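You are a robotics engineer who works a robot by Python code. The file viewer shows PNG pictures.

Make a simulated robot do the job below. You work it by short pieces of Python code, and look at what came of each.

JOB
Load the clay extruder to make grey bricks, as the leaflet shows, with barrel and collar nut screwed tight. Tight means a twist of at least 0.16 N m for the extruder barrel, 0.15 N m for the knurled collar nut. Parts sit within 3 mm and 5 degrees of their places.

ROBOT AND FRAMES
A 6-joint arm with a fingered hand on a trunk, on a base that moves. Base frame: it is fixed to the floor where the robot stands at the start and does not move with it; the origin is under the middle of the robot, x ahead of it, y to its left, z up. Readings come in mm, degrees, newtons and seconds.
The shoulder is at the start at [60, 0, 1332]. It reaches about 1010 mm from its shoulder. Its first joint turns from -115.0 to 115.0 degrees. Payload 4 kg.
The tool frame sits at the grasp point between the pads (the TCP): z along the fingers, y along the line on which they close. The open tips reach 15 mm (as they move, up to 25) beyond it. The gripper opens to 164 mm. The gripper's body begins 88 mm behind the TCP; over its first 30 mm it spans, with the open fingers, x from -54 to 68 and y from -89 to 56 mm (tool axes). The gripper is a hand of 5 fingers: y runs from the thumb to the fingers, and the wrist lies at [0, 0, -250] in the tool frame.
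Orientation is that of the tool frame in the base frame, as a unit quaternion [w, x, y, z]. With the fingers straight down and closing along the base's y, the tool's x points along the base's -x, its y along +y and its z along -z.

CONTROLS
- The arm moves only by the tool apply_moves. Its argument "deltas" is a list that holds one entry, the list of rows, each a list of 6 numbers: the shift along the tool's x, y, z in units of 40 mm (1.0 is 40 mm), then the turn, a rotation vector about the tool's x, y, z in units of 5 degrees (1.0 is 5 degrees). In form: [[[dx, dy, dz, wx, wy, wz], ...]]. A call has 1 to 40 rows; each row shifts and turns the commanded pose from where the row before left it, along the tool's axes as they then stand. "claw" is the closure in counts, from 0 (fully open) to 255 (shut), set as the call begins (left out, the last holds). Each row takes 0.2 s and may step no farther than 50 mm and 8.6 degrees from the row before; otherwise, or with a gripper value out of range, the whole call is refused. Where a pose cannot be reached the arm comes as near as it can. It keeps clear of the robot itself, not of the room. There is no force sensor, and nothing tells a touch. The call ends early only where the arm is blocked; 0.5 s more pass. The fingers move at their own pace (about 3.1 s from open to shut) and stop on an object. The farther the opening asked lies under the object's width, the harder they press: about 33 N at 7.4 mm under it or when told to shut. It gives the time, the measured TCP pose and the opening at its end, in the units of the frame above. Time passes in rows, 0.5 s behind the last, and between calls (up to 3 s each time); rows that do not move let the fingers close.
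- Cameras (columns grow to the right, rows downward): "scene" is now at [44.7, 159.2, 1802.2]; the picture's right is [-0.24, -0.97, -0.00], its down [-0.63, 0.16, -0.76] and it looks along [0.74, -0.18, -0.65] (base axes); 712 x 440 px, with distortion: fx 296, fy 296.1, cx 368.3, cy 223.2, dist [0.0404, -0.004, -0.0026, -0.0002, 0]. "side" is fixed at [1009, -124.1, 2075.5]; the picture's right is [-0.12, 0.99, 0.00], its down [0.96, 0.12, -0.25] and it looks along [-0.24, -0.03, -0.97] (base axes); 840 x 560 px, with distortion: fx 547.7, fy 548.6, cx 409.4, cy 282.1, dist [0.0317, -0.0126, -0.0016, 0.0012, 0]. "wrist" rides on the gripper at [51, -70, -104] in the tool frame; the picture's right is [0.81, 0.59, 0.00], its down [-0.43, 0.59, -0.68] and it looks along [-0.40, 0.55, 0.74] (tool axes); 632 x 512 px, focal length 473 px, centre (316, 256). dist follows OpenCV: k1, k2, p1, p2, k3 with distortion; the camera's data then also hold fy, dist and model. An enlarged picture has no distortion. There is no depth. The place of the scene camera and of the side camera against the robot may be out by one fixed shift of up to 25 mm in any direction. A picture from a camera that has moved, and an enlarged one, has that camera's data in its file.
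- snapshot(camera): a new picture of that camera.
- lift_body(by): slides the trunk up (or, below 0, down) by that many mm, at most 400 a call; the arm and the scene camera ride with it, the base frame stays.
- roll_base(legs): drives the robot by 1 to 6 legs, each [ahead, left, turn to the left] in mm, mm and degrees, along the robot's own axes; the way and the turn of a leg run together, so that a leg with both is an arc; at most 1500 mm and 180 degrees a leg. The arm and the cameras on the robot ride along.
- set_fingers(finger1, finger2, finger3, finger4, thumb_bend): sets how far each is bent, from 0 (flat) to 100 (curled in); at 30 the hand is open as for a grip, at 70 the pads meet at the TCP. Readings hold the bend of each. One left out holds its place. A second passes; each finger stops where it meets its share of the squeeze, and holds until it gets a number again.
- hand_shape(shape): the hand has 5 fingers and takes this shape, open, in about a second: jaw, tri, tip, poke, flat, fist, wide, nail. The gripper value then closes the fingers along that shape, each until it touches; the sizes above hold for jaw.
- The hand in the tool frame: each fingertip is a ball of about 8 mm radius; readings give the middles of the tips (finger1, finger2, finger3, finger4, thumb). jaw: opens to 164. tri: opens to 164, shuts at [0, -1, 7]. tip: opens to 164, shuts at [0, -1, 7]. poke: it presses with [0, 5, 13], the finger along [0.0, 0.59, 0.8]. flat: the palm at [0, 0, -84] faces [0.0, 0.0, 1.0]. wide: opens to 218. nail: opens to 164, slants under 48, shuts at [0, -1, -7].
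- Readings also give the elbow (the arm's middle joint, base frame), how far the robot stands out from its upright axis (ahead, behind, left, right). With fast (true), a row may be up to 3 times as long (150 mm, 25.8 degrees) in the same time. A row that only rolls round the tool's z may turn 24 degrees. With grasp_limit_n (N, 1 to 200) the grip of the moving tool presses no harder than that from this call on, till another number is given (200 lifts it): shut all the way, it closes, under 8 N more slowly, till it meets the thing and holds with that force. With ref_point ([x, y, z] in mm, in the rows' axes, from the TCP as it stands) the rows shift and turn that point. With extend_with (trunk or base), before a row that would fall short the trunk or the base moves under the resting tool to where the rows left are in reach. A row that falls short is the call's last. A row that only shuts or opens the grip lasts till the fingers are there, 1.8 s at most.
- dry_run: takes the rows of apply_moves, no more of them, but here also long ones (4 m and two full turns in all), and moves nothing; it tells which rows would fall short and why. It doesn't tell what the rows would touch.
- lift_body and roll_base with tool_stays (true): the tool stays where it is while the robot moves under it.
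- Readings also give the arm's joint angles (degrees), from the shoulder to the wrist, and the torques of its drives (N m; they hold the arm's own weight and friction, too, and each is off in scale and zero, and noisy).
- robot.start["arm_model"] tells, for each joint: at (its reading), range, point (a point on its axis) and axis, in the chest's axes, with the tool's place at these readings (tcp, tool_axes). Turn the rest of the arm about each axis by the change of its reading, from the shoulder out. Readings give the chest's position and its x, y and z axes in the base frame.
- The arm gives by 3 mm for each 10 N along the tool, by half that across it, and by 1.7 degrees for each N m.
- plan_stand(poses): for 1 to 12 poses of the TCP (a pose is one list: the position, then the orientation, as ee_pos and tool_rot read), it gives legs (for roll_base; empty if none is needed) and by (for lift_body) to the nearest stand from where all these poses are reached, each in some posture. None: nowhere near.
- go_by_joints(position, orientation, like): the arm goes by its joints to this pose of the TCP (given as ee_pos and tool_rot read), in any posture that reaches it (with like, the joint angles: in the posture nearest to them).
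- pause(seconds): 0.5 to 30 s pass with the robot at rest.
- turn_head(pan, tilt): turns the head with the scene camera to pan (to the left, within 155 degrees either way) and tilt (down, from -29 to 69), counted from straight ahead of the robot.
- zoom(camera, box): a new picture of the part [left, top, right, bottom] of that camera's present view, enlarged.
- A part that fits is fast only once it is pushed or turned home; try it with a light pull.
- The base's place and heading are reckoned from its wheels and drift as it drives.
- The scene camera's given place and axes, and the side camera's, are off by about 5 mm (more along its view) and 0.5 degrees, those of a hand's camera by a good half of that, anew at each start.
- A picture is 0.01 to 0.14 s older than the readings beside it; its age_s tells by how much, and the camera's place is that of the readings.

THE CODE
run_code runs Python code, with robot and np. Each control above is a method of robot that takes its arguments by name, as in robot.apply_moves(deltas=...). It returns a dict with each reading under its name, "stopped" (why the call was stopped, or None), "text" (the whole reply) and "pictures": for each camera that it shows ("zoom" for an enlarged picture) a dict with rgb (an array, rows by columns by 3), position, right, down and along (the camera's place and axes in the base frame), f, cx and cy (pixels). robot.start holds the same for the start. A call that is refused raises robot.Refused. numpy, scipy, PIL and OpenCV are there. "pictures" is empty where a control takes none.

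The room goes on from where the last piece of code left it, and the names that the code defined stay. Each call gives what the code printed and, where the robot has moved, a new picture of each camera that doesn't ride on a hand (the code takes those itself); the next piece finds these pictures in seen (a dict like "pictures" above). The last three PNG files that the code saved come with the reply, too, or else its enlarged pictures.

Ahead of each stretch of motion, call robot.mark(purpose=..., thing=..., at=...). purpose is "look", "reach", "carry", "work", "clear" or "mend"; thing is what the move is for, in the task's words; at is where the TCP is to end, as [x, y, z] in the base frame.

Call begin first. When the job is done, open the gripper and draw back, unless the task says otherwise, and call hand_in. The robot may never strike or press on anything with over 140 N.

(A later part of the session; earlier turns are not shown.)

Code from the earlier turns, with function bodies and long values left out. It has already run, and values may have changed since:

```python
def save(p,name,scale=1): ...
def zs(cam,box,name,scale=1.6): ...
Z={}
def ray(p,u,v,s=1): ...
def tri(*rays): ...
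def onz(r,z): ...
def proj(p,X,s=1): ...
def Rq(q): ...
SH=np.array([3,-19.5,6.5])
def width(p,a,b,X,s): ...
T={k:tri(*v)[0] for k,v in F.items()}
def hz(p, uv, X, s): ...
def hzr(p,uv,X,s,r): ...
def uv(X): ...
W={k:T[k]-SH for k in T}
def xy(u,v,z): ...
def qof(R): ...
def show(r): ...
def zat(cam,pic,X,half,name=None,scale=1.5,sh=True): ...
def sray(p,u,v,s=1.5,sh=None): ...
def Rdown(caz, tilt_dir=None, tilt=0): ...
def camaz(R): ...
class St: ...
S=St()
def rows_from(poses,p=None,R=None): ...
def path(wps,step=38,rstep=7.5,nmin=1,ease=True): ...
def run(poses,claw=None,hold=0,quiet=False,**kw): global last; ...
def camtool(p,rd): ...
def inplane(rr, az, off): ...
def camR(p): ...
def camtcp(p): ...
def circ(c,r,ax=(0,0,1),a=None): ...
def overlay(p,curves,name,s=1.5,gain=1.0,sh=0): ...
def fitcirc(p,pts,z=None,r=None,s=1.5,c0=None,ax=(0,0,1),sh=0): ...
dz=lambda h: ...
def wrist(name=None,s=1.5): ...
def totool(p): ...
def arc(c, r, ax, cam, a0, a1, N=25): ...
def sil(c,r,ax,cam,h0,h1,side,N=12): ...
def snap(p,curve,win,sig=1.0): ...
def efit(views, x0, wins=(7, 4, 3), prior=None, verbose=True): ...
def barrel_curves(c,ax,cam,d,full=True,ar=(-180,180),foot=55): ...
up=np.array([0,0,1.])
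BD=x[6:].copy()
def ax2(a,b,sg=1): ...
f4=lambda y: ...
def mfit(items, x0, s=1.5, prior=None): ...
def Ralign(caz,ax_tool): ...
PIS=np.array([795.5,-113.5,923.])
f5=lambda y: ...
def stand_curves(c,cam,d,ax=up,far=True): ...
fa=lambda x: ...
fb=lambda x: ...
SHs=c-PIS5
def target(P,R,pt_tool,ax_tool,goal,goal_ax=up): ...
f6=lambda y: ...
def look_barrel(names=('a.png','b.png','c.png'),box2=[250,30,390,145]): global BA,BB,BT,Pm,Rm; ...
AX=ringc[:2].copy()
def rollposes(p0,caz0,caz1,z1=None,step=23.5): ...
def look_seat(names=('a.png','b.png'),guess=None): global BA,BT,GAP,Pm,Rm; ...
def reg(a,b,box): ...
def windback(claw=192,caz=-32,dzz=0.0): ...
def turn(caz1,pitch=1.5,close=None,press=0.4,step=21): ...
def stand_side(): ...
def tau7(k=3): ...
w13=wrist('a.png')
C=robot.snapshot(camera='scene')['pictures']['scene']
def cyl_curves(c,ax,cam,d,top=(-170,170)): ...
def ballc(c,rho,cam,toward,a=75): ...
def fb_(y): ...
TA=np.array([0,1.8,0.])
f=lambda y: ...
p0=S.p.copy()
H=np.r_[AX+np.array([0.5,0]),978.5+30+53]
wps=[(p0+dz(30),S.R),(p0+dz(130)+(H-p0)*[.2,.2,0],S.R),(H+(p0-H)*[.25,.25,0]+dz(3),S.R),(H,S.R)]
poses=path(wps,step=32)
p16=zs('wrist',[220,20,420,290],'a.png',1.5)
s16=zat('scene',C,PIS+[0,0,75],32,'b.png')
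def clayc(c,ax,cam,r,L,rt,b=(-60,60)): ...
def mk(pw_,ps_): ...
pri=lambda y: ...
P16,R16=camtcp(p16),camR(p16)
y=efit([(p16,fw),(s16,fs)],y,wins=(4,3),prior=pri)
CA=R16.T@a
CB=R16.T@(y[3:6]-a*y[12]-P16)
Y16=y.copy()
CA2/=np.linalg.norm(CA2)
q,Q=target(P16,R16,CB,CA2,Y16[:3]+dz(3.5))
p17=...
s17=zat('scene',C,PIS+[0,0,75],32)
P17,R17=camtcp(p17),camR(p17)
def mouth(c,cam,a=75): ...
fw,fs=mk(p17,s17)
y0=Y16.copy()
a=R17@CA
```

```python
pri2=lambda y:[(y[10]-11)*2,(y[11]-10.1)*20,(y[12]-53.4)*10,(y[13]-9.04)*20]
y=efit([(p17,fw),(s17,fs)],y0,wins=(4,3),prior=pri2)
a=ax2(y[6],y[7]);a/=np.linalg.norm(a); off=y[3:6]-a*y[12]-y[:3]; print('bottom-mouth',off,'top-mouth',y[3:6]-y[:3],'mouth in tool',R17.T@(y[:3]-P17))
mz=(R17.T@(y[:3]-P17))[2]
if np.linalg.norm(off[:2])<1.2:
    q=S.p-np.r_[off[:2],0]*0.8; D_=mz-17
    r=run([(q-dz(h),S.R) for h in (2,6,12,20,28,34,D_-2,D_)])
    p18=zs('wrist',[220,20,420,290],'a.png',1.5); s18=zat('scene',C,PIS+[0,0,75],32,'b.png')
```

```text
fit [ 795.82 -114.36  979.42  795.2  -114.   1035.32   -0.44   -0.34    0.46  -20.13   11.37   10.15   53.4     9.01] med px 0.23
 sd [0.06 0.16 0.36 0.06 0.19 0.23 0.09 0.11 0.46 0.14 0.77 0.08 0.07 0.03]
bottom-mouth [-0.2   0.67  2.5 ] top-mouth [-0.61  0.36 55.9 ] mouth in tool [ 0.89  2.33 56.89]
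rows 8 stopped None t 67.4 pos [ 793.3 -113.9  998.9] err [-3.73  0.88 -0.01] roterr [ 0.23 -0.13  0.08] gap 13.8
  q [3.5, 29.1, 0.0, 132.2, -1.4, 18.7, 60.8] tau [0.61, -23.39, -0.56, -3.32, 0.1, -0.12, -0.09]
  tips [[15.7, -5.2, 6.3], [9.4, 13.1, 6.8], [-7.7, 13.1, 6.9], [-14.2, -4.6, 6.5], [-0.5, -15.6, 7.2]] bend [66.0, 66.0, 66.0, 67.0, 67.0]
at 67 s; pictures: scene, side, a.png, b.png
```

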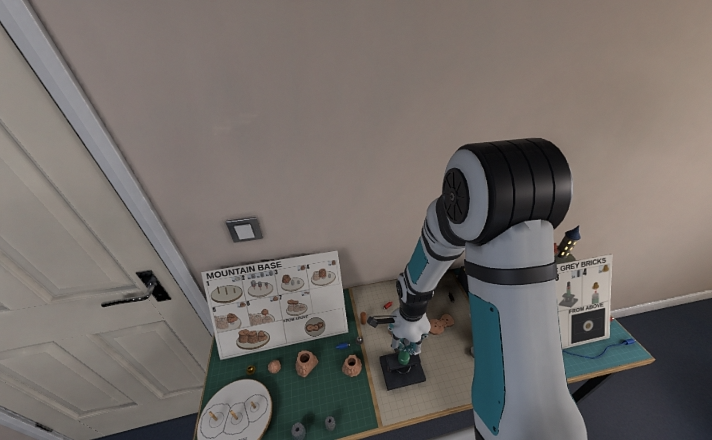

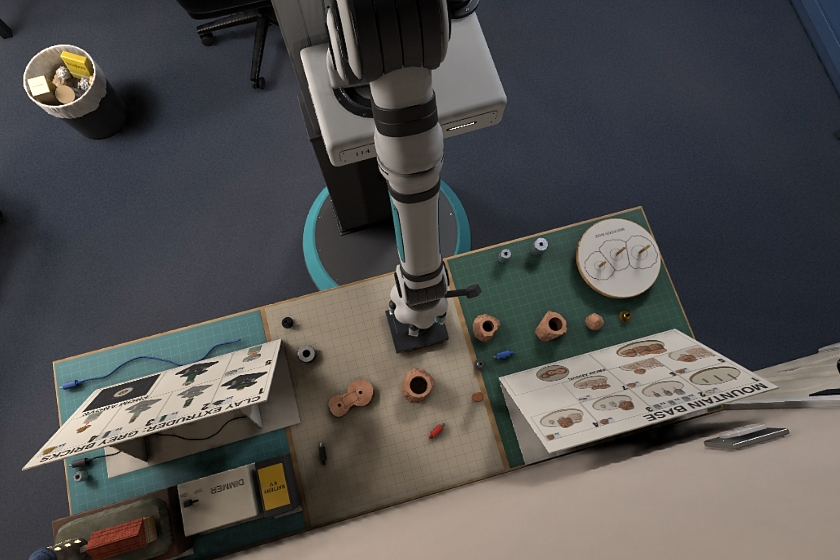

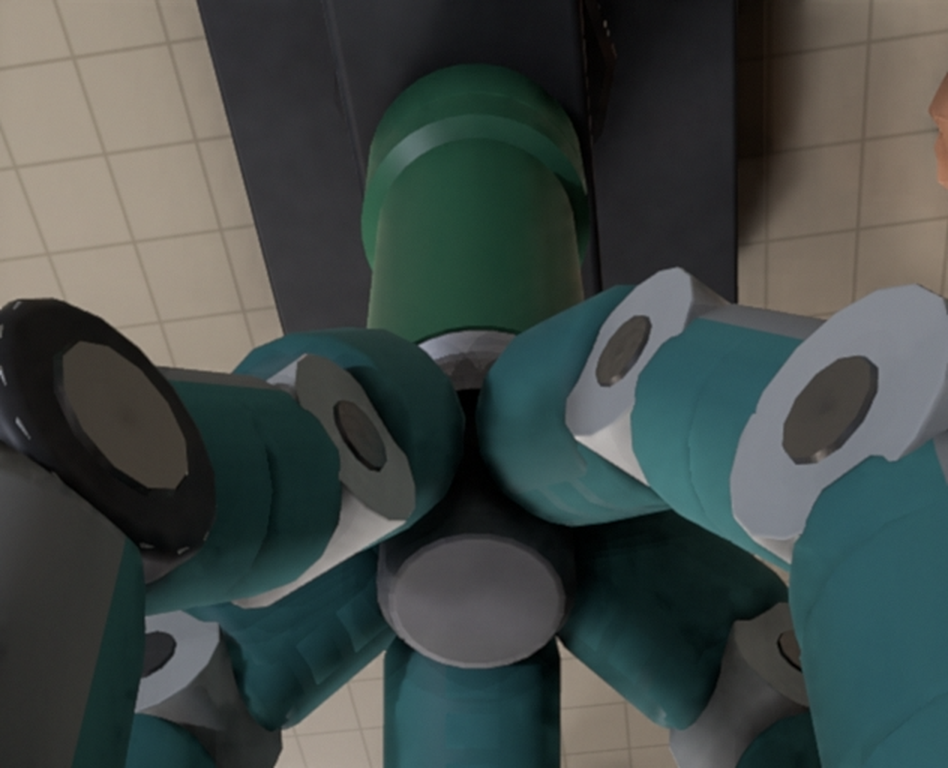

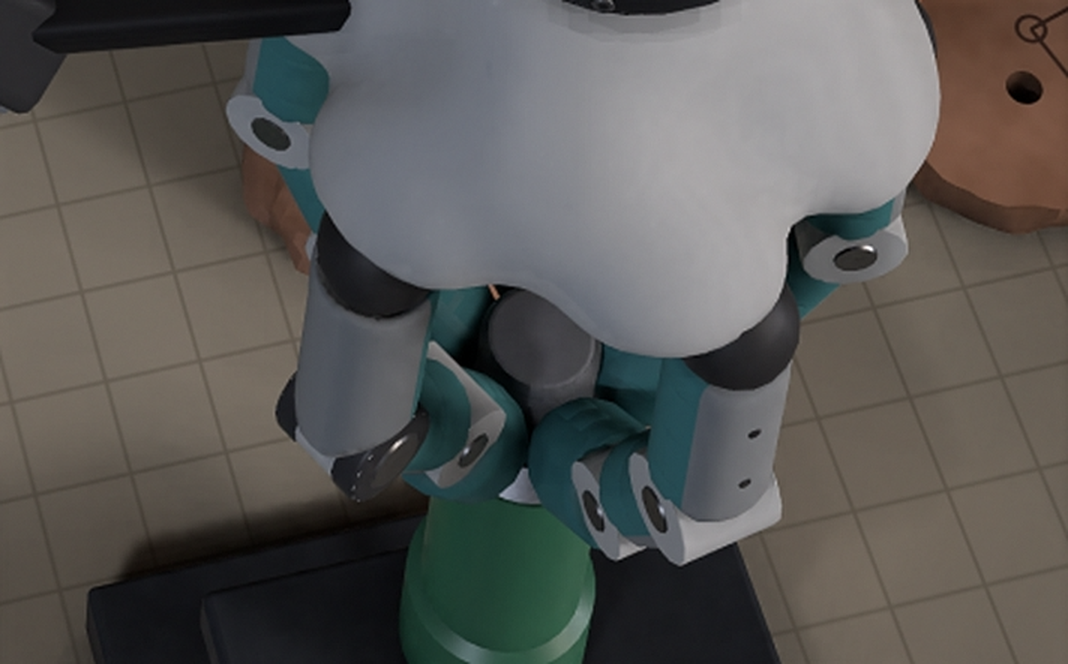

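```python
pd_=Z['side_die']
zt=849.3
cs=[onz(ray(pd_,*q,1.5),zt) for q in [(776,424),(829,393),(846,421),(795,452)]]
v=(cs[1]-cs[0])+(cs[2]-cs[3]); print('slot dir side',np.degrees(np.arctan2(v[1],v[0])),np.linalg.norm(v)/2)
cs=[onz(ray(Z['sc_die'],*q,1.5),zt) for q in [(457,291),(514,247),(537,267),(480,312)]]
v=(cs[1]-cs[0])+(cs[2]-cs[3]); print('slot dir scene',np.degrees(np.arctan2(v[1],v[0]))%180)
v=W['br1']-W['br2']+W['br3']-W['br4']; print('bridge',np.degrees(np.arctan2(v[1],v[0])))
# turntable: dowel base and rim
sd=robot.zoom(camera='side',box=[560,200,690,340])['pictures']['zoom']; save(sd,'a.png',1.5)
sc=zat('scene',C,W['die_top']+[-40,0,0],60,'b.png')
Z['sd_tt']=sd; Z['sc_tt']=sc
```

```text
slot dir side 126.84447126523054 10.1747330319011
slot dir scene 124.42997131731755
bridge 112.49950609986057
at 67 s; pictures: a.png, b.png
```

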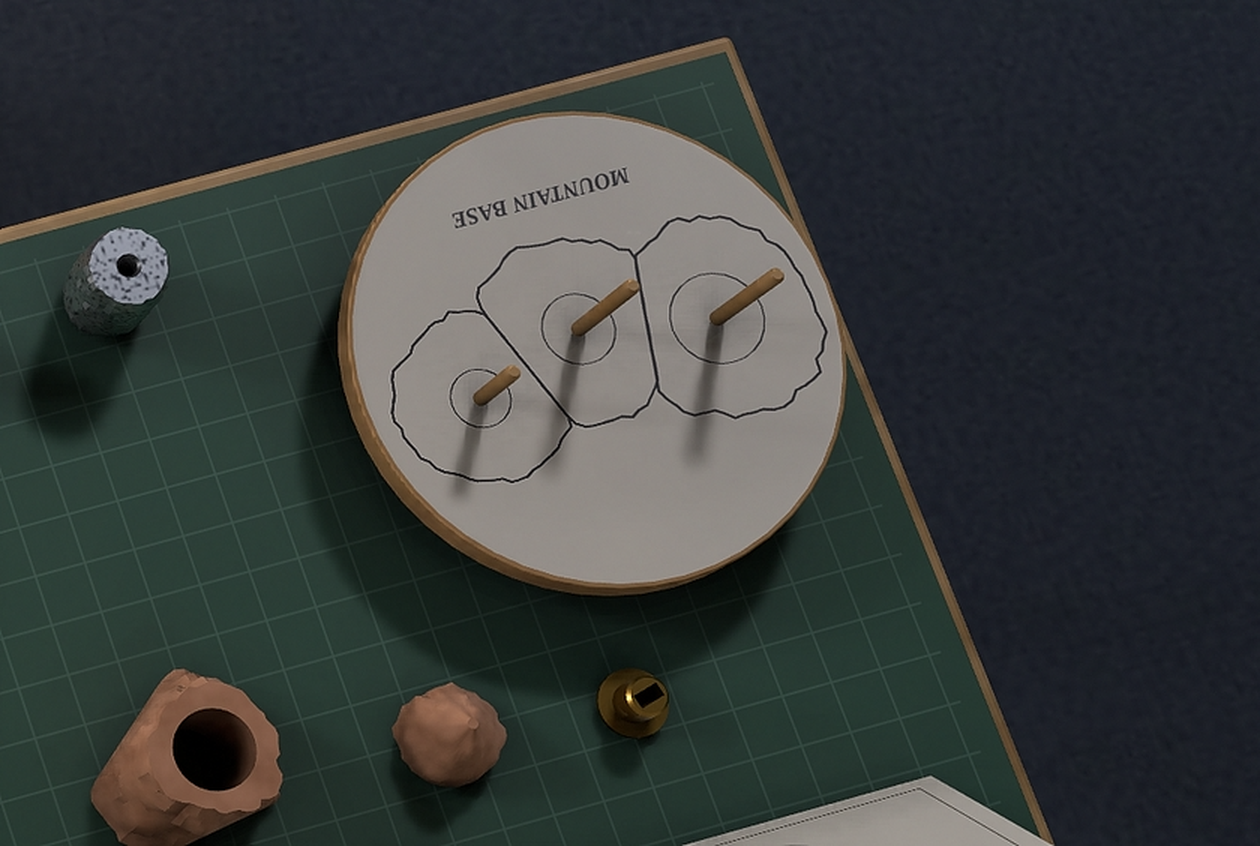

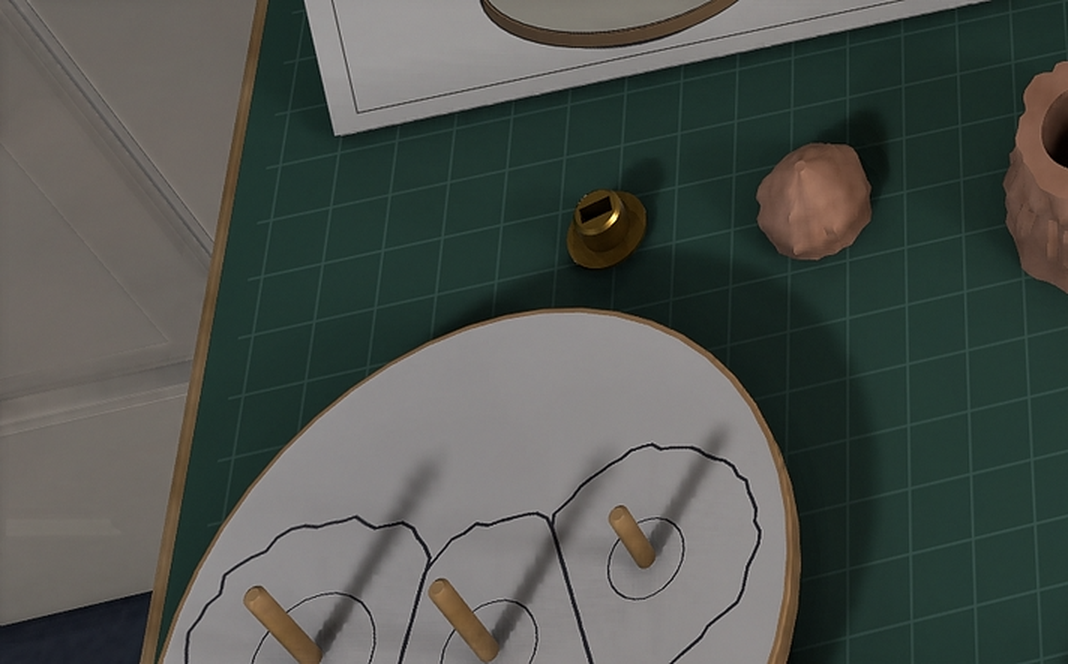

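```python
def T2(a,b):
    X,e=tri(sray(sd,*a),sray(sc,*b)); return X,e
for nm,a,b in [('plate pt',(571,425),(552,521)),('dowel top',(515,371),(617,512)),('dowel2',(634,286),(438,586)),('cone',(471,722),(802,162)),('die',(648,694),(595,208))]:
    X,e=T2(a,b); print(nm,X,uv(X),e)
zt=T2((571,425),(552,521))[0][2]
c,_=fitcirc(sd,[(353,330),(590,111),(846,370),(620,590),(420,490),(780,525)],z=zt,c0=[600,380,0],sh=SH); print(c,uv(np.r_[c[:2],zt]),np.linalg.norm(c[:2]-W['die_top'][:2])-c[2],np.degrees(np.arctan2(*(c[:2]-W['die_top'][:2])[::-1])))
X=T2((471,722),(802,162))[0]; print(np.degrees(np.arctan2(*(X[:2]-W['die_top'][:2])[::-1])),np.linalg.norm(X[:2]-W['die_top'][:2]))
print('die by scene',onz(sray(sc,595,208),842.8))
```

```text
plate pt [616.83 318.97 857.73] [691.8   60.2  857.73] [0.2, 0.2]
dowel top [611.54 283.96 897.49] [673.59  29.84 897.49] [0.26, 0.26]
dowel2 [579.81 319.85 914.83] [657.9   75.1  914.83] [0.37, 0.37]
cone [736.   285.31 860.2 ] [789.2  -16.28 860.2 ] [0.12, 0.12]
die [714.35 354.75 847.34] [795.6   56.17 847.34] [0.06, 0.06]
[583.61 329.03  93.67] [664.92  82.14 857.73] 39.806251911143846 -167.24330497215985
-73.12372153946423 76.48592564247163
die by scene [716.03 356.87 842.8 ]
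at 67 s; pictures: none, as the robot has not moved
```

```python
def tl(rr,P,R,mirror=False):
    o=R.T@(rr[0]-P)-TA; d=R.T@rr[1]
    if mirror: o=o*[-1,1,1]; d=d*[-1,1,1]
    return o,d
sh16=Y16[8:11]
for nm,az,a,b in [('f knuckle',-18,(831,410),(699,301)),('f 2nd',-18,(625,352),(631,311)),('th knuckle',-90,(125,414),(425,243)),('th 2nd',-90,(360,433),(506,247))]:
    X,e=tri(tl(ray(p16,*a,1.5),P16,R16),tl(sray(s16,*b,1.5,sh16),P16,R16,True))
    ee=np.array([np.cos(np.radians(az)),np.sin(np.radians(az)),0]); print(nm,'r',round(X@ee,1),'side',round(X@np.array([-ee[1],ee[0],0]),1),'z',round(X[2],1),e)
def fin(p,px,az,off):
    o,d=ray(totool(p),*px,1.5); o=o-TA; e=np.array([np.cos(np.radians(az)),np.sin(np.radians(az)),0]); nn=np.array([-e[1],e[0],0])
    tt=(off-o@nn)/(d@nn); X=o+tt*d; return round(X@e,1),round(X[2],1)
print('gap 39',[fin(w13,q,-18,-8.5) for q in [(730,194),(605,162),(635,118),(775,125)]])
print('closed',[fin(p16,q,-18,-8.5) for q in [(831,410),(625,352),(680,271),(915,288)]])
```

```text
f knuckle r 48.4 side -9.1 z -35.1 [0.81, 0.81]
f 2nd r 35.6 side -11.2 z -12.0 [0.74, 0.74]
th knuckle r 49.5 side 11.4 z -38.9 [0.55, 0.55]
th 2nd r 33.7 side 14.5 z -23.6 [0.47, 0.47]
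gap 39 [(np.float64(57.2), np.float64(-33.9)), (np.float64(43.7), np.float64(-3.2)), (np.float64(50.6), np.float64(-0.6)), (np.float64(64.5), np.float64(-30.0))]
closed [(np.float64(48.4), np.float64(-33.1)), (np.float64(33.2), np.float64(-4.2)), (np.float64(40.4), np.float64(-1.5)), (np.float64(56.2), np.float64(-29.5))]
at 67 s; pictures: none, as the robot has not moved
```

```python
p0=S.p.copy(); R0_=S.R.copy()
robot.mark(purpose='clear',thing='grey clay',at=[float(v) for v in p0+dz(25)])
r=run([(p0,R0_),(p0,R0_),(p0,R0_),(p0+dz(6),R0_),(p0+dz(22),R0_)],claw=208)
p19=zs('wrist',[220,20,420,290],'a.png',1.5)
s19=zat('scene',C,PIS+[0,0,75],32,'b.png')
```

```text
rows 5 stopped None t 69.9 pos [ 792.5 -114.  1022. ] err [-4.53  0.78  1.09] roterr [ 0.23 -0.13  0.08] gap 28.4
  q [3.5, 25.4, 0.0, 133.0, -1.2, 21.6, 60.5] tau [0.15, -21.2, -0.42, -3.88, 0.07, 0.02, 0.02]
  tips [[21.4, -6.8, 6.2], [13.3, 19.1, 7.7], [-14.0, 19.4, 7.0], [-22.4, -6.5, 6.4], [-0.7, -23.0, 7.3]] bend [62.0, 62.0, 63.0, 62.0, 63.0]
at 70 s; pictures: scene, side, a.png, b.png
```

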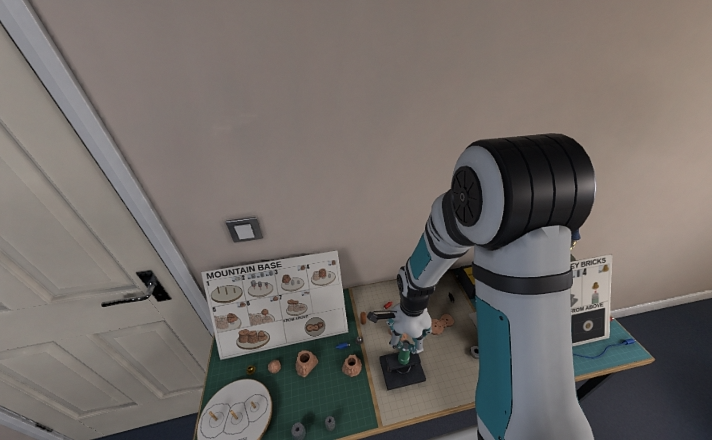

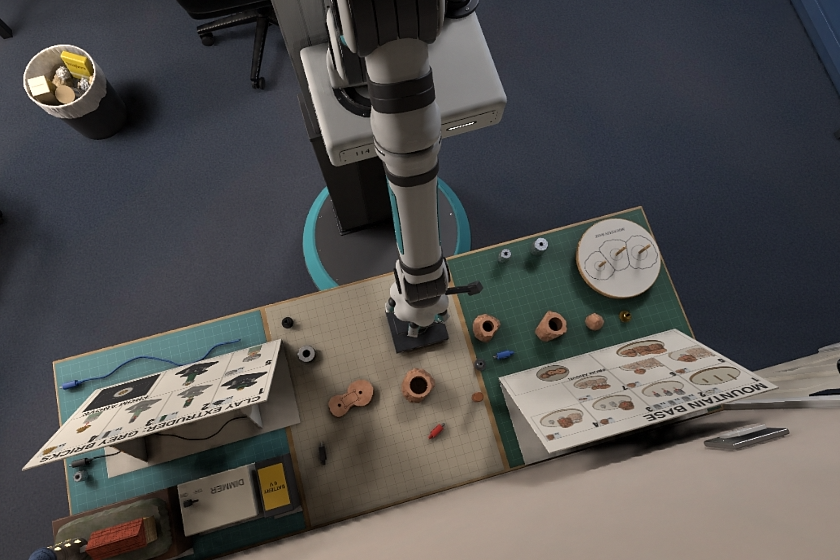

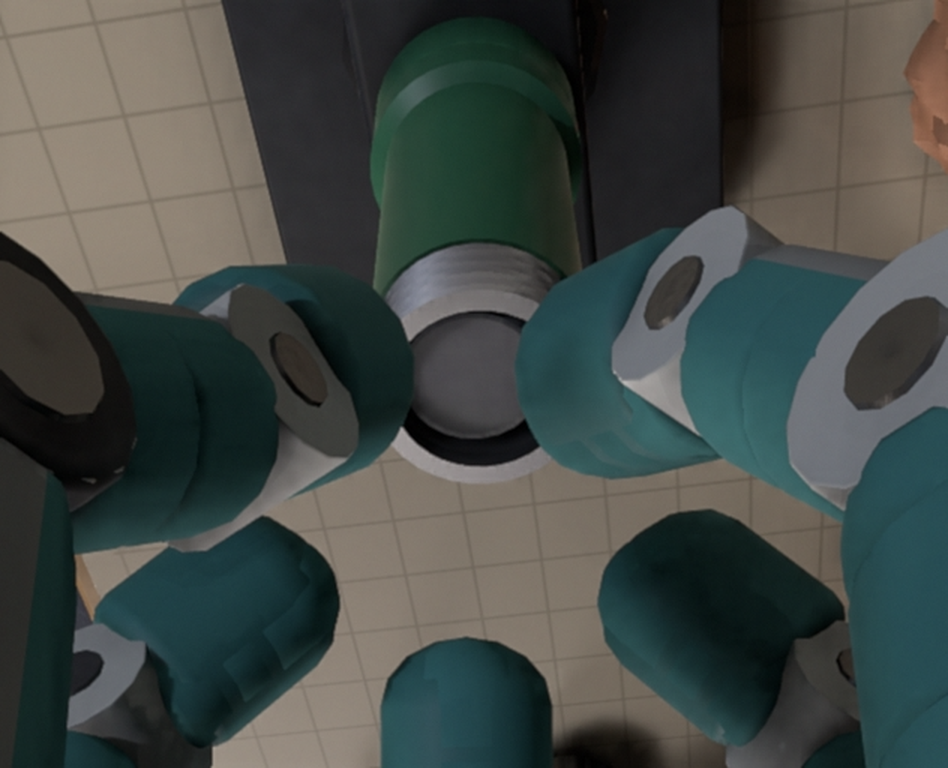

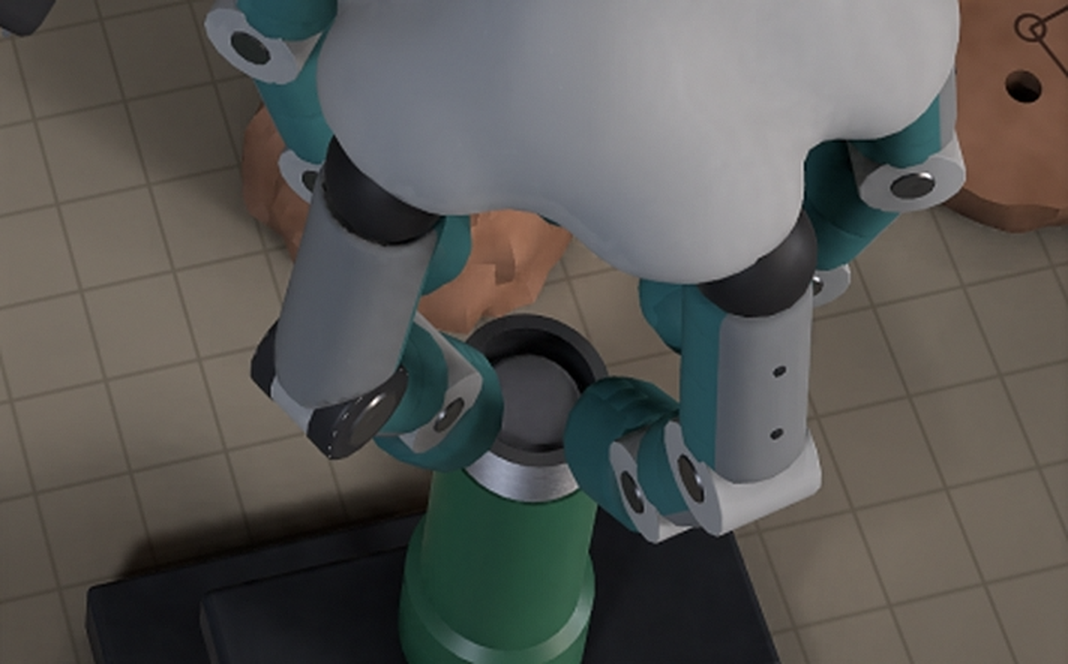

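```python
DIE=np.array([716.0,357.5,843.])
away=np.array([np.cos(np.radians(13)),np.sin(np.radians(13)),0])
Rd=Rdown(126,away,6)
Hd=DIE+np.array([3,-1,0])+dz(48)+away*3
robot.mark(purpose='reach',thing='brass die',at=[716,357,845])
wps=[(xy(730,-250,1025),Rdown(110)),(xy(792,-10,955),Rdown(124,away,5)),(Hd,Rd)]
poses=path(wps,step=40)
for q,_ in poses: print(uv(q))
print(robot.dry_run(deltas=[rows_from(poses+[(Hd-dz(48),Rd)])])['text'])
r=run(poses)
w20=wrist('a.png')
p20=zs('wrist',[240,70,400,220],'b.png',1.5)
s20=zat('scene',C,DIE+[0,0,20],40,'c.png')
```

```text
[ 698.2  -387.5  1022.36]
[ 707.99 -343.78 1024.15]
[ 717.94 -300.49 1024.86]
[ 728.13 -257.7  1025.  ]
[ 738.88 -214.85 1023.05]
[ 750.45 -171.28 1015.93]
[ 762.21 -127.94 1004.53]
[773.51 -85.8  989.84]
[783.72 -45.86 972.83]
[792.19  -9.09 954.51]
[798.55  23.95 927.83]
[802.01  45.28 903.58]
[803.53  55.53 891.  ]
every row is in reach
fingertips at the last pose, as now bent (base frame): [[717.0, 381.0, 835.0], [739.0, 365.0, 834.0], [731.0, 338.0, 835.0], [704.0, 339.0, 838.0], [695.0, 365.0, 838.0]]
rows 13 stopped None t 73.0 pos [716.6 360.  889.7] err [-5.32  2.83 -1.3 ] roterr [-0.16 -0.28 -0.07] gap 28.4
  q [-40.4, 74.5, 0.0, 58.7, 5.7, 50.7, 77.7] tau [0.07, -39.87, -0.59, -6.44, 0.2, -0.03, -0.06]
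  tips [[21.4, -6.8, 6.2], [13.3, 19.1, 7.7], [-14.0, 19.4, 7.0], [-22.4, -6.5, 6.4], [-0.7, -23.0, 7.3]] bend [62.0, 62.0, 63.0, 62.0, 63.0]
  camtcp [715.91 360.1  889.07] -cmd [-6.01  2.92 -1.93] rot [-0.1  -0.14 -0.22]
at 73 s; pictures: scene, side, a.png, b.png, c.png
```

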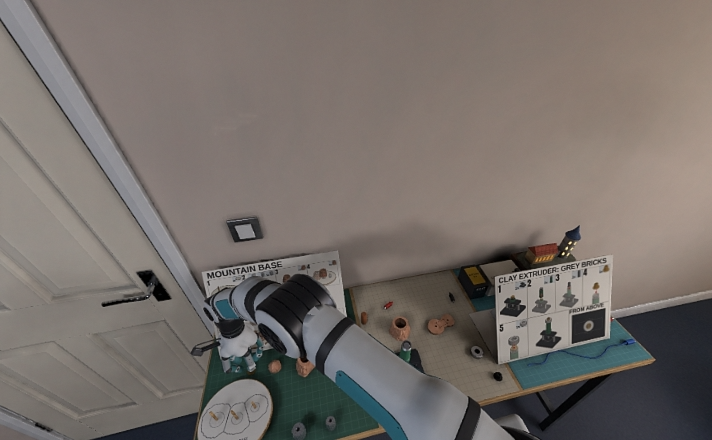

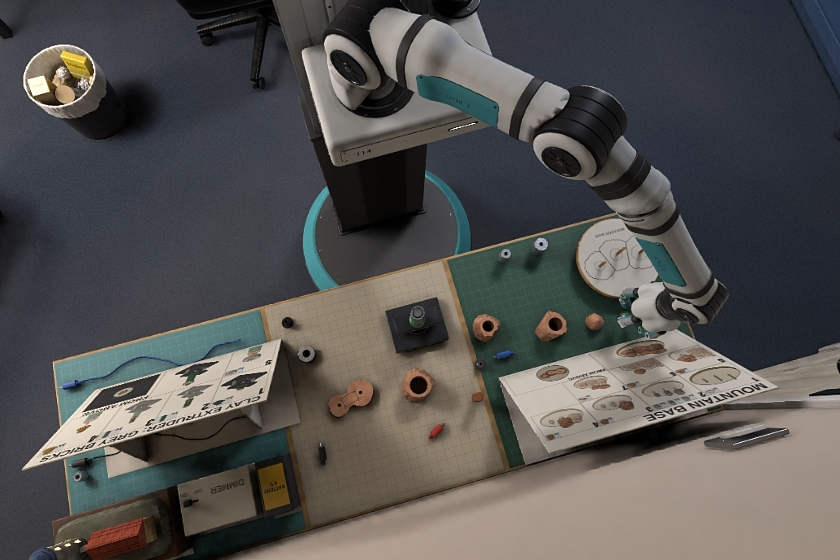

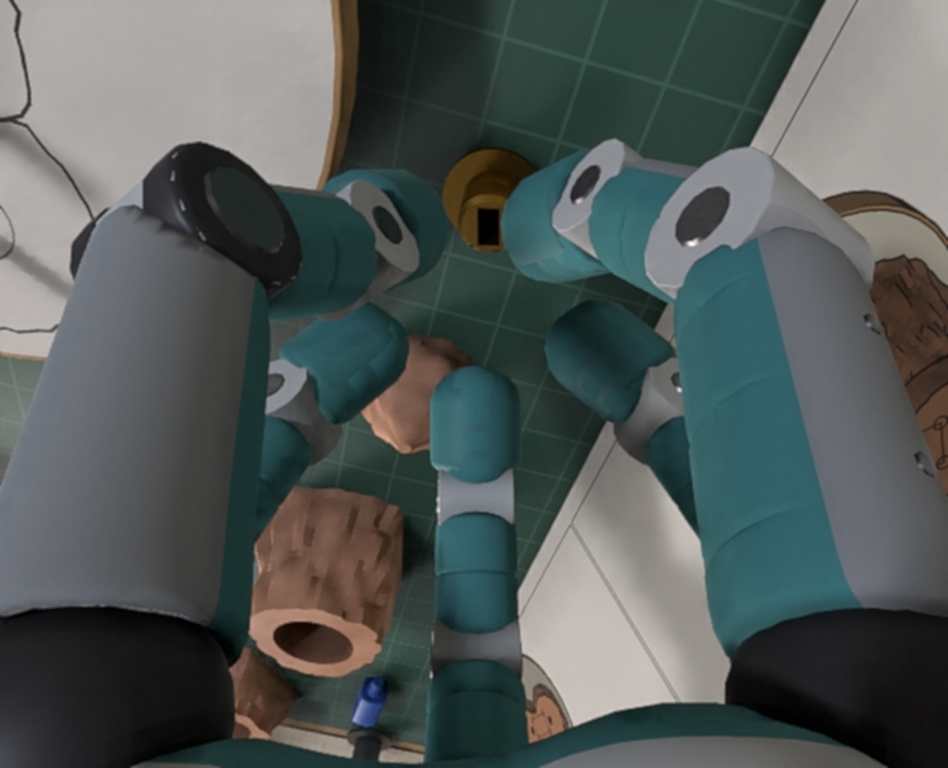

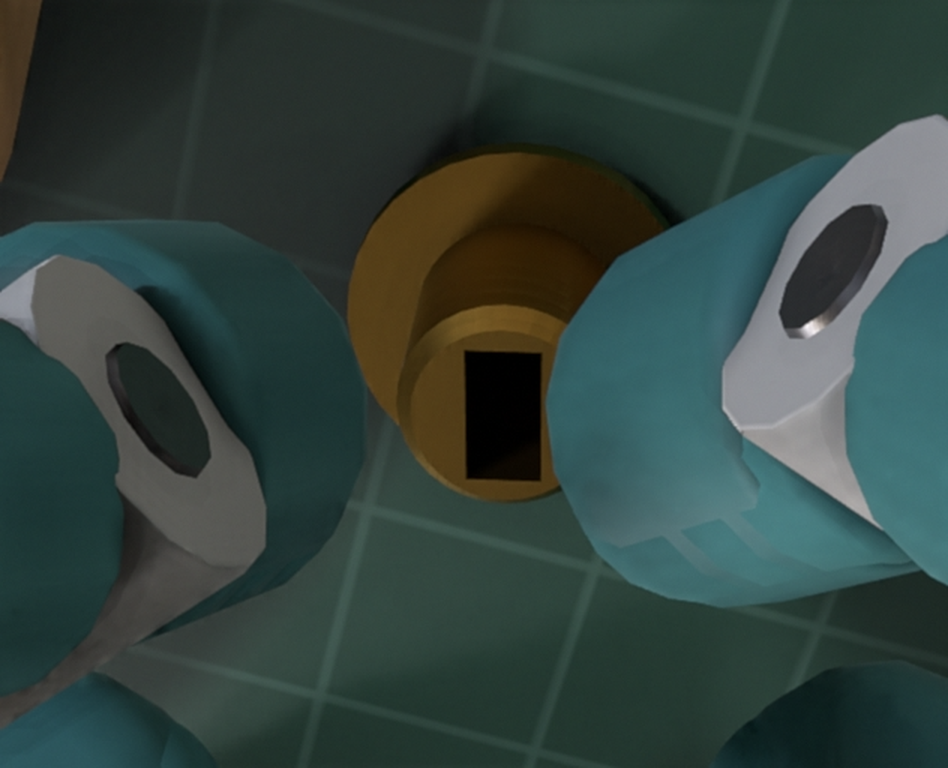

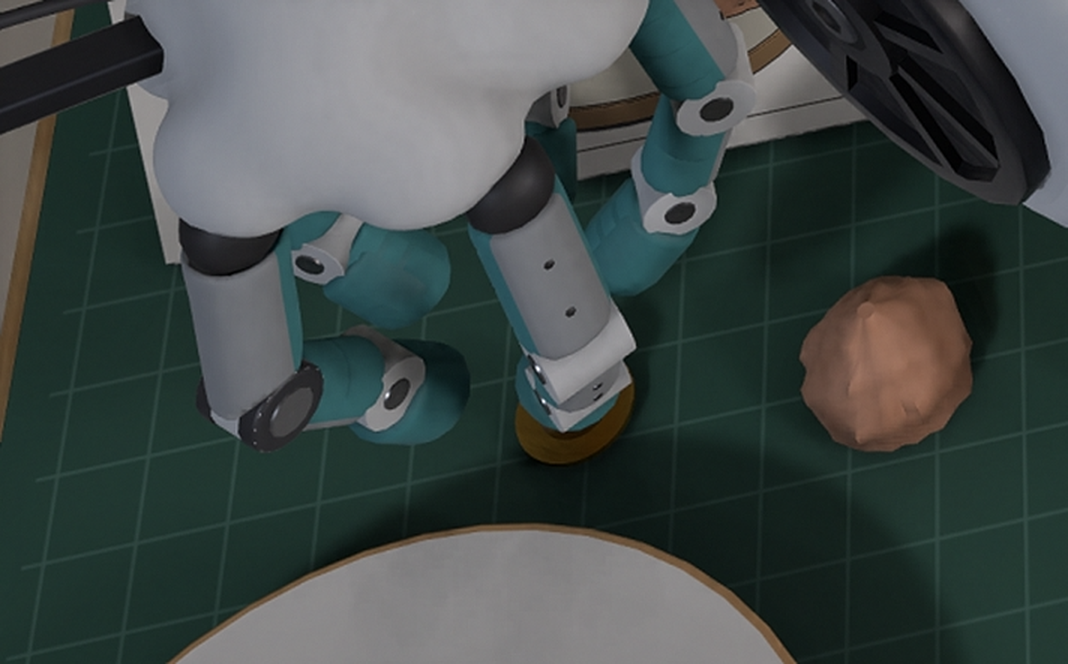

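```python
def die_curves(c,ax,cam,d,a_top=(-180,180),a_fl=(-100,100),a_st=(-60,60)):
    ax=np.array(ax,float)/np.linalg.norm(ax); rt,rs,hc,hf,rf=d
    return [arc(c,rt,ax,cam,*a_top,N=40),arc(c-ax*hc,rs,ax,cam,-70,70),arc(c-ax*hf,rs,ax,cam,*a_st),arc(c-ax*hf,rf,ax,cam,*a_fl,N=40)]
def slot(c,ax,ang,l=5.1,w=2.9):
    ax=np.array(ax,float)/np.linalg.norm(ax); e1=np.array([np.cos(np.radians(ang)),np.sin(np.radians(ang)),0]); e1-=(e1@ax)*ax; e1/=np.linalg.norm(e1); e2=np.cross(ax,e1)
    s_=np.linspace(-.75,.75,12)[:,None]
    return [c+e2*w+s_*e1*l,c-e2*w+s_*e1*l,c+e1*l+s_*e2*w,c-e1*l+s_*e2*w]
pA,pB,pC,pD=p20,Z['w0_die'],Z['side_die'],Z['sc_die']
fA=lambda y:die_curves(y[0:3],up,pA['position'],y[12:17],a_top=(-30,170),a_fl=(-40,100),a_st=(-40,60))+slot(y[0:3],up,y[17],y[18],y[19])
fB=lambda y:die_curves(y[3:6],up,pB['position'],y[12:17],a_fl=(-10,120))
fC=lambda y:die_curves(y[6:9],up,pC['position'],y[12:17],a_fl=(-130,130))
fD=lambda y:die_curves(y[9:12],up,pD['position'],y[12:17],a_fl=(-130,130))
y0=np.r_[DIE,W['die_top'],T['die_top'],T['die_top'],7,8.15,1.2,17,13.2,125.7,5.1,2.9]
pri=lambda y:[(y[5]-843)*3,(y[8]-849.5)*3,(y[11]-849.5)*3]
y=mfit([(pA,fA,{0:[(505,330),(411,410),(450,347)],1:[(505,305),(420,342)],2:[(515,226),(445,252),(590,255)],3:[(510,152),(350,300),(400,190),(640,200)]}),
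        (pB,fB,{0:[(474,482),(440,495),(510,494),(474,508)],1:[(474,470)],2:[(470,399)],3:[(470,381),(399,420),(420,395)]}),
        (pC,fC,{0:[(766,425),(810,378),(812,470)],1:[(756,430)],2:[(727,440)],3:[(692,440),(770,361),(780,520)]}),
        (pD,fD,{0:[(497,318),(454,290),(545,270),(505,241)],1:[(497,331)],2:[(510,380)],3:[(505,413),(428,352),(606,315)]})],y0,prior=lambda y:pri(y)+[y[17]-125.7,y[18]-5.1,y[19]-2.9])
y=efit([(pA,fA),(pB,fB),(pC,fC),(pD,fD)],y,wins=(4,3),prior=pri)
overlay(pA,fA(y),'a.png',gain=1.5);overlay(pB,fB(y),'b.png',gain=1.5);overlay(pD,fD(y),'c.png',gain=1.5)
P20,R20=camtcp(p20),camR(p20); YD=y.copy(); print('die top in tool',R20.T@(y[:3]-P20))
for zt in (818,820,822):
    g=[onz(ray(p20,*q,1.5),zt) for q in [(487,51),(741,122),(368,512),(594,570),(322,693),(533,750)]]
    print(zt,np.linalg.norm(g[0]-g[1]),np.linalg.norm(g[2]-g[3]),np.linalg.norm(g[0]-g[2])/2,np.linalg.norm(g[0]-g[4])/3)
g=[onz(ray(Z['side_clay'],*q,1.5),828) for q in [(38,402),(1216,88)]]; print('grid by side',np.linalg.norm(g[0]-g[1])/14)
```

```text
mfit [715.94 358.63 839.36 712.3  354.8  843.02 716.82 336.91 849.51 717.37 340.52 849.47   6.73   7.67   1.88  15.39  13.24 125.7    5.1    2.9 ] rms 1.71
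fit [716.32 357.83 837.71 712.56 355.04 842.9  716.74 337.18 849.48 717.57 340.83 849.56   6.77   7.98   1.6   15.39  13.36 127.18   5.1    2.69] med px 0.19
 sd [0.06 0.12 0.26 0.32 0.57 0.29 0.06 0.09 0.23 0.18 0.06 0.26 0.02 0.02 0.06 0.05 0.02 0.44 0.02 0.02]
die top in tool [ 0.77  5.55 51.1 ]
818 19.514948453773314 19.7805746645001 20.18139583036191 19.878334775841896
820 19.29543272313481 19.558071012480998 19.95438350381119 19.654731460028167
822 19.075916992496097 19.335567360461873 19.72737117726045 19.431128144214423
grid by side 20.00993753618903
at 73 s; pictures: a.png, b.png, c.png
```

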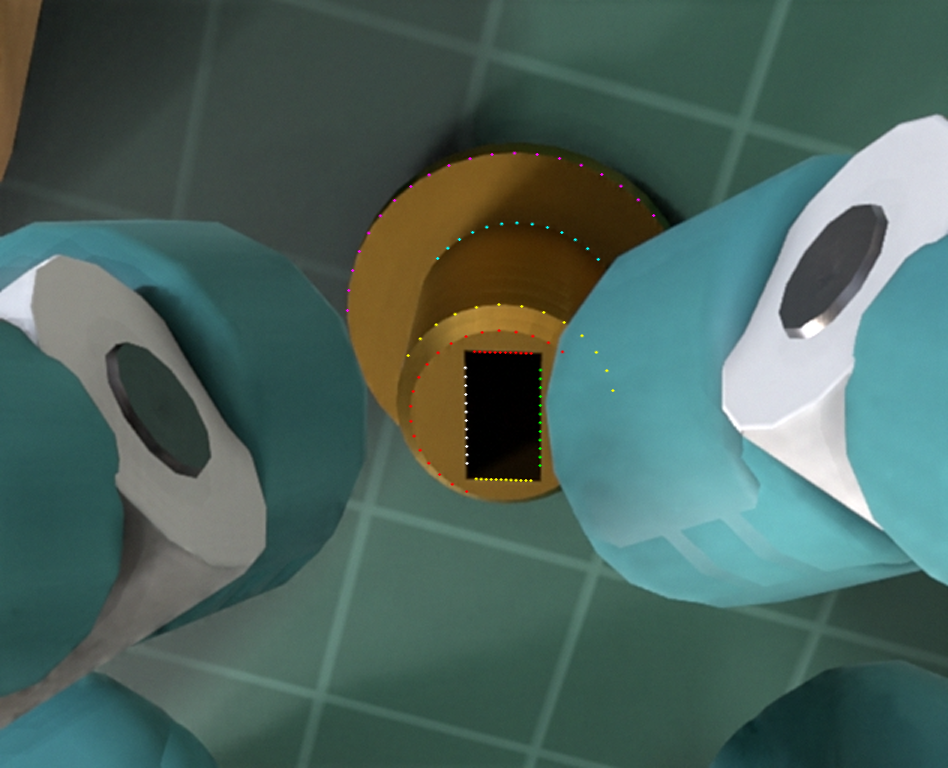

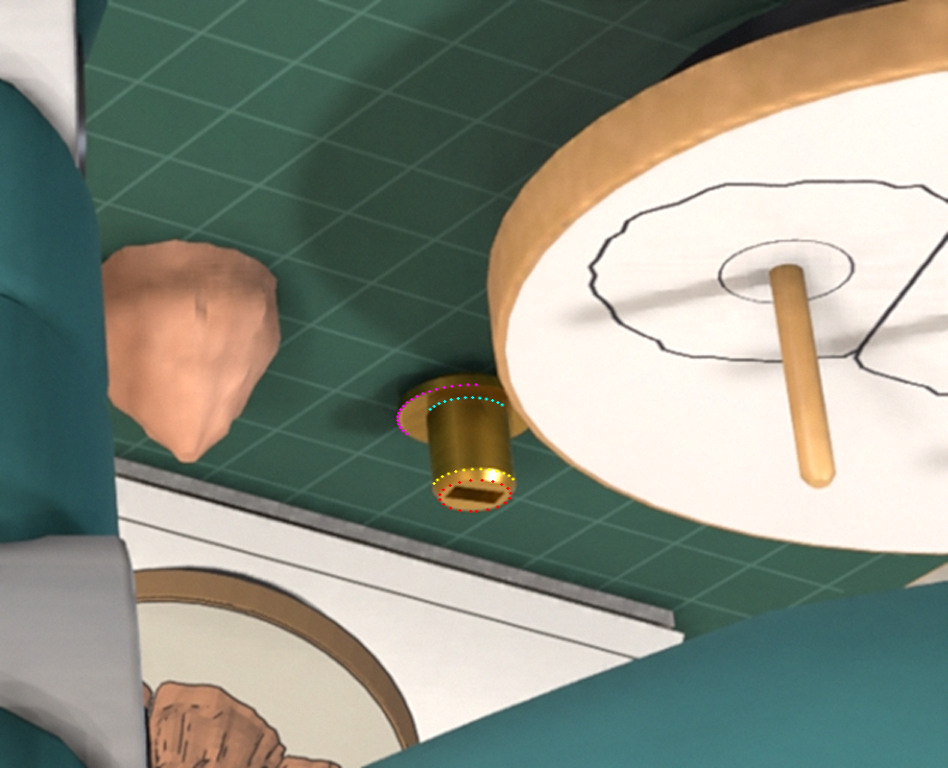

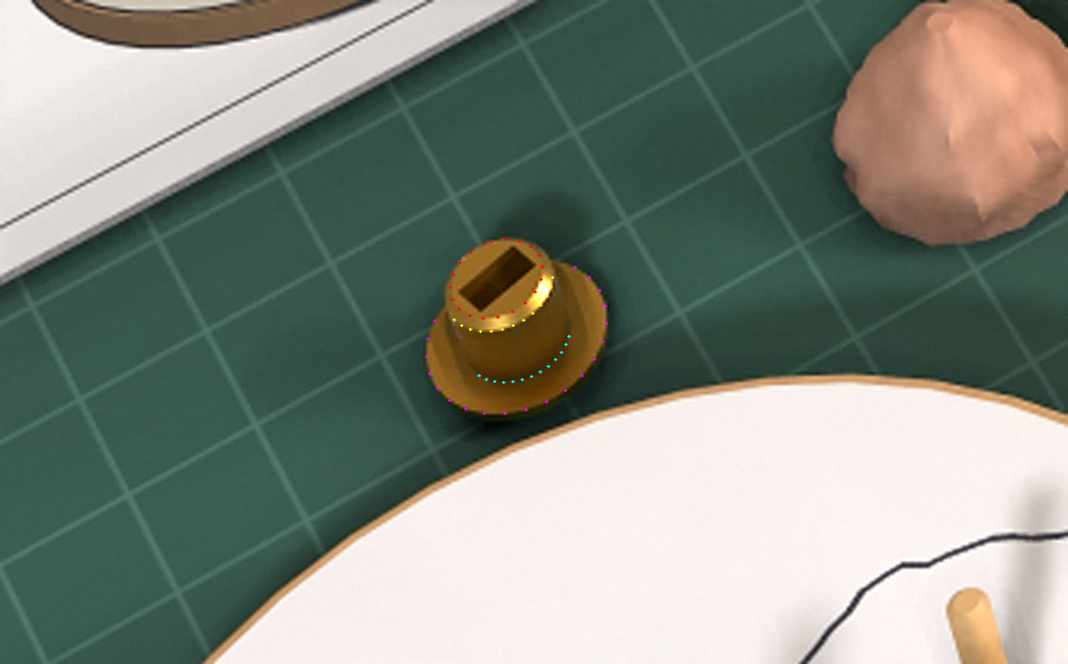

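```python
DD=YD[12:17].copy(); SL=YD[18:20].copy()
Rn=Rdown(126,away,3); dR=Rn@S.R.T; Rdes=dR@R20
Pdes=YD[:3]-dz(4.7)-Rdes@(TA+np.array([0,0,7.]))+away*0.5
q=S.p+(Pdes-P20)
r=run(path([(q+dz(18)+away*0.7,Rn),(q,Rn)],step=11),claw=214)
p21=zs('wrist',[230,130,410,290],'a.png',1.5); P21,R21=camtcp(p21),camR(p21)
s21=zat('scene',C,DIE+[0,0,10],40,'b.png')
overlay(p21,die_curves(YD[:3],up,p21['position'],DD),'c.png',gain=1.5)
```

```text
rows 6 stopped None t 75.2 pos [717.8 355.6 842. ] err [-3.65 -0.07 -0.01] roterr [-0.34  0.03  0.02] gap 26.6
  q [-40.9, 79.3, 0.0, 57.0, 3.2, 45.7, 79.8] tau [0.12, -39.34, -0.41, -6.09, 0.08, -0.01, -0.01]
  tips [[21.0, -7.5, 7.5], [12.6, 16.3, 6.3], [-12.3, 17.1, 6.3], [-20.2, -6.9, 5.8], [0.3, -21.2, 6.0]] bend [64.0, 64.0, 64.0, 64.0, 64.0]
at 75 s; pictures: scene, side, a.png, b.png, c.png
```

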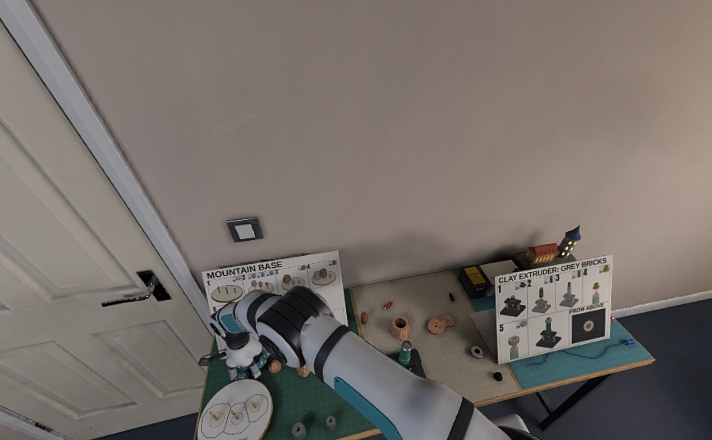

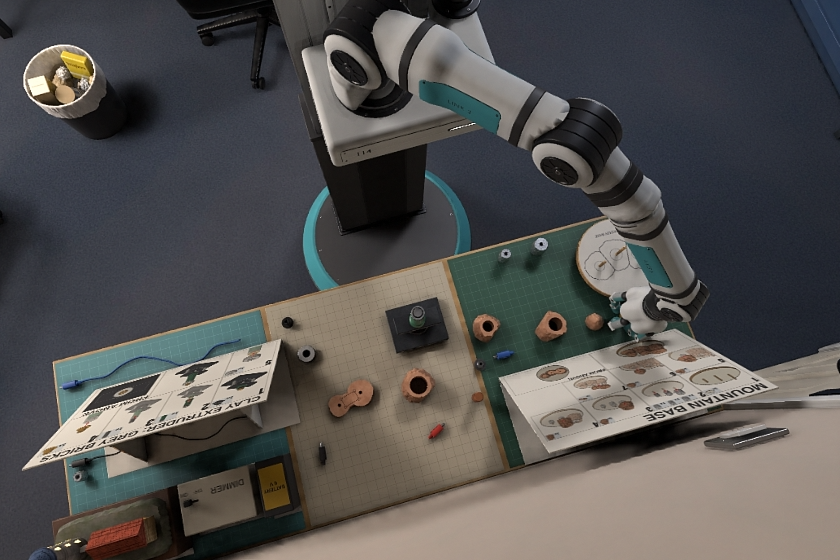

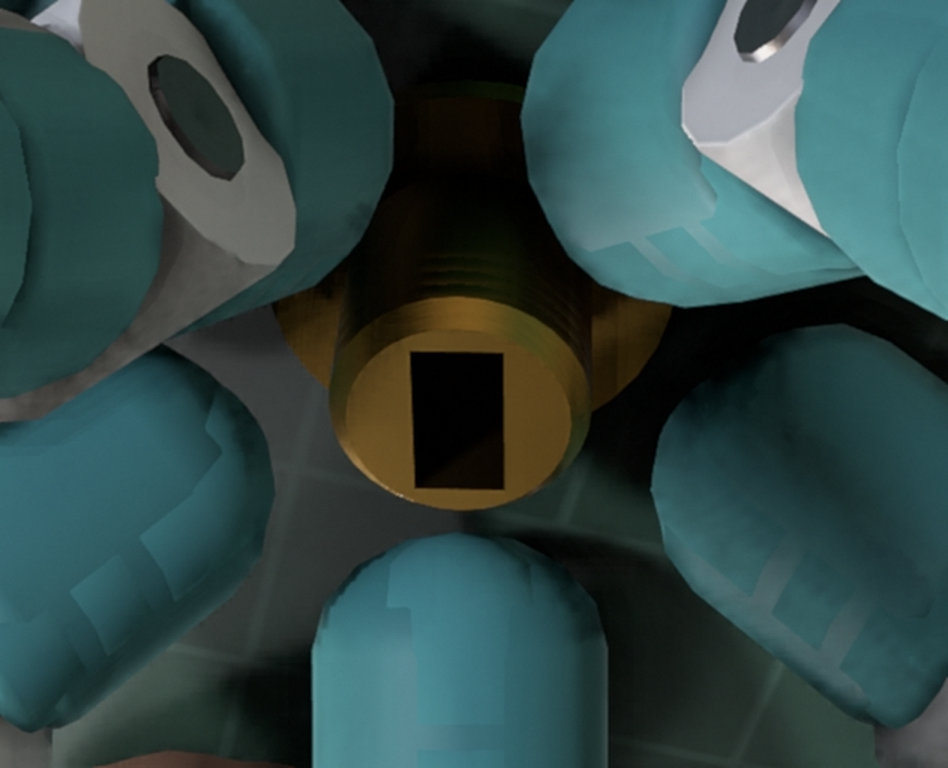

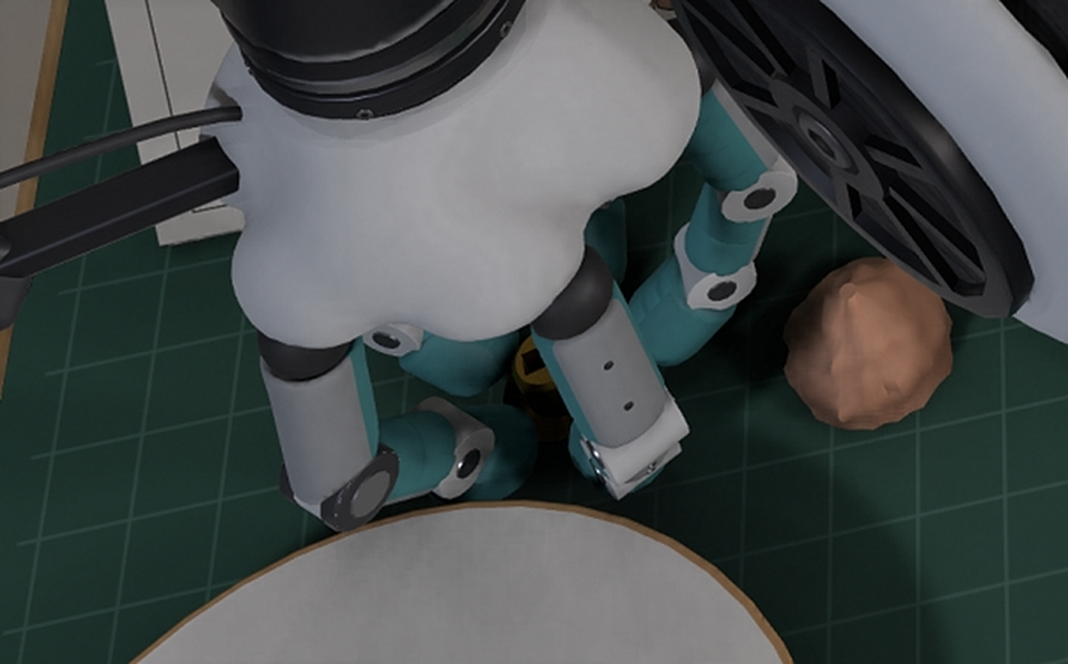

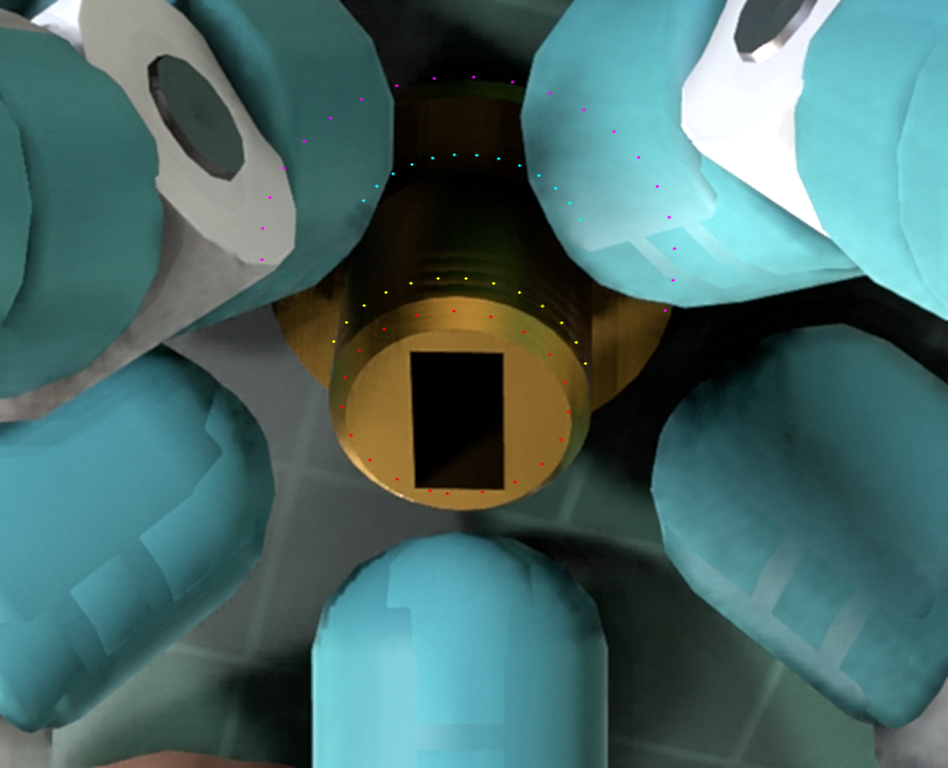

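```python
def f21(y):
    c=y[:3]; cam=p21['position']
    return die_curves(c,up,cam,DD,a_fl=(-15,15))[:2]+[arc(c-up*DD[3],DD[4],up,cam,100,128,N=10),arc(c-up*DD[3],DD[4],up,cam,-128,-100,N=10)]+slot(c,up,y[3],*SL)
y=mfit([(p21,f21,{0:[(458,330),(346,420),(570,420),(460,510)],1:[(458,297)]})],[*YD[:3],127],prior=lambda y:[y[3]-127])
y=efit([(p21,f21)],y,wins=(5,3)); overlay(p21,f21(y),'c.png',gain=1.5)
dt=R21.T@(y[:3]-P21); print('die top in tool',dt,'axis',R21.T@up*57.3,'stem at z=7',dt-(R21.T@up)*(7-dt[2]))
```

```text
mfit [717.32 356.77 837.56 127.  ] rms 0.05
fit [717.26 356.85 837.6  127.56] med px 0.24
 sd [0.05 0.08 0.13 0.32]
die top in tool [ 1.62 -1.4   3.5 ] axis [ -1.77  -2.57 -57.22] stem at z=7 [ 1.72 -1.24  7.  ]
at 75 s; pictures: c.png
```

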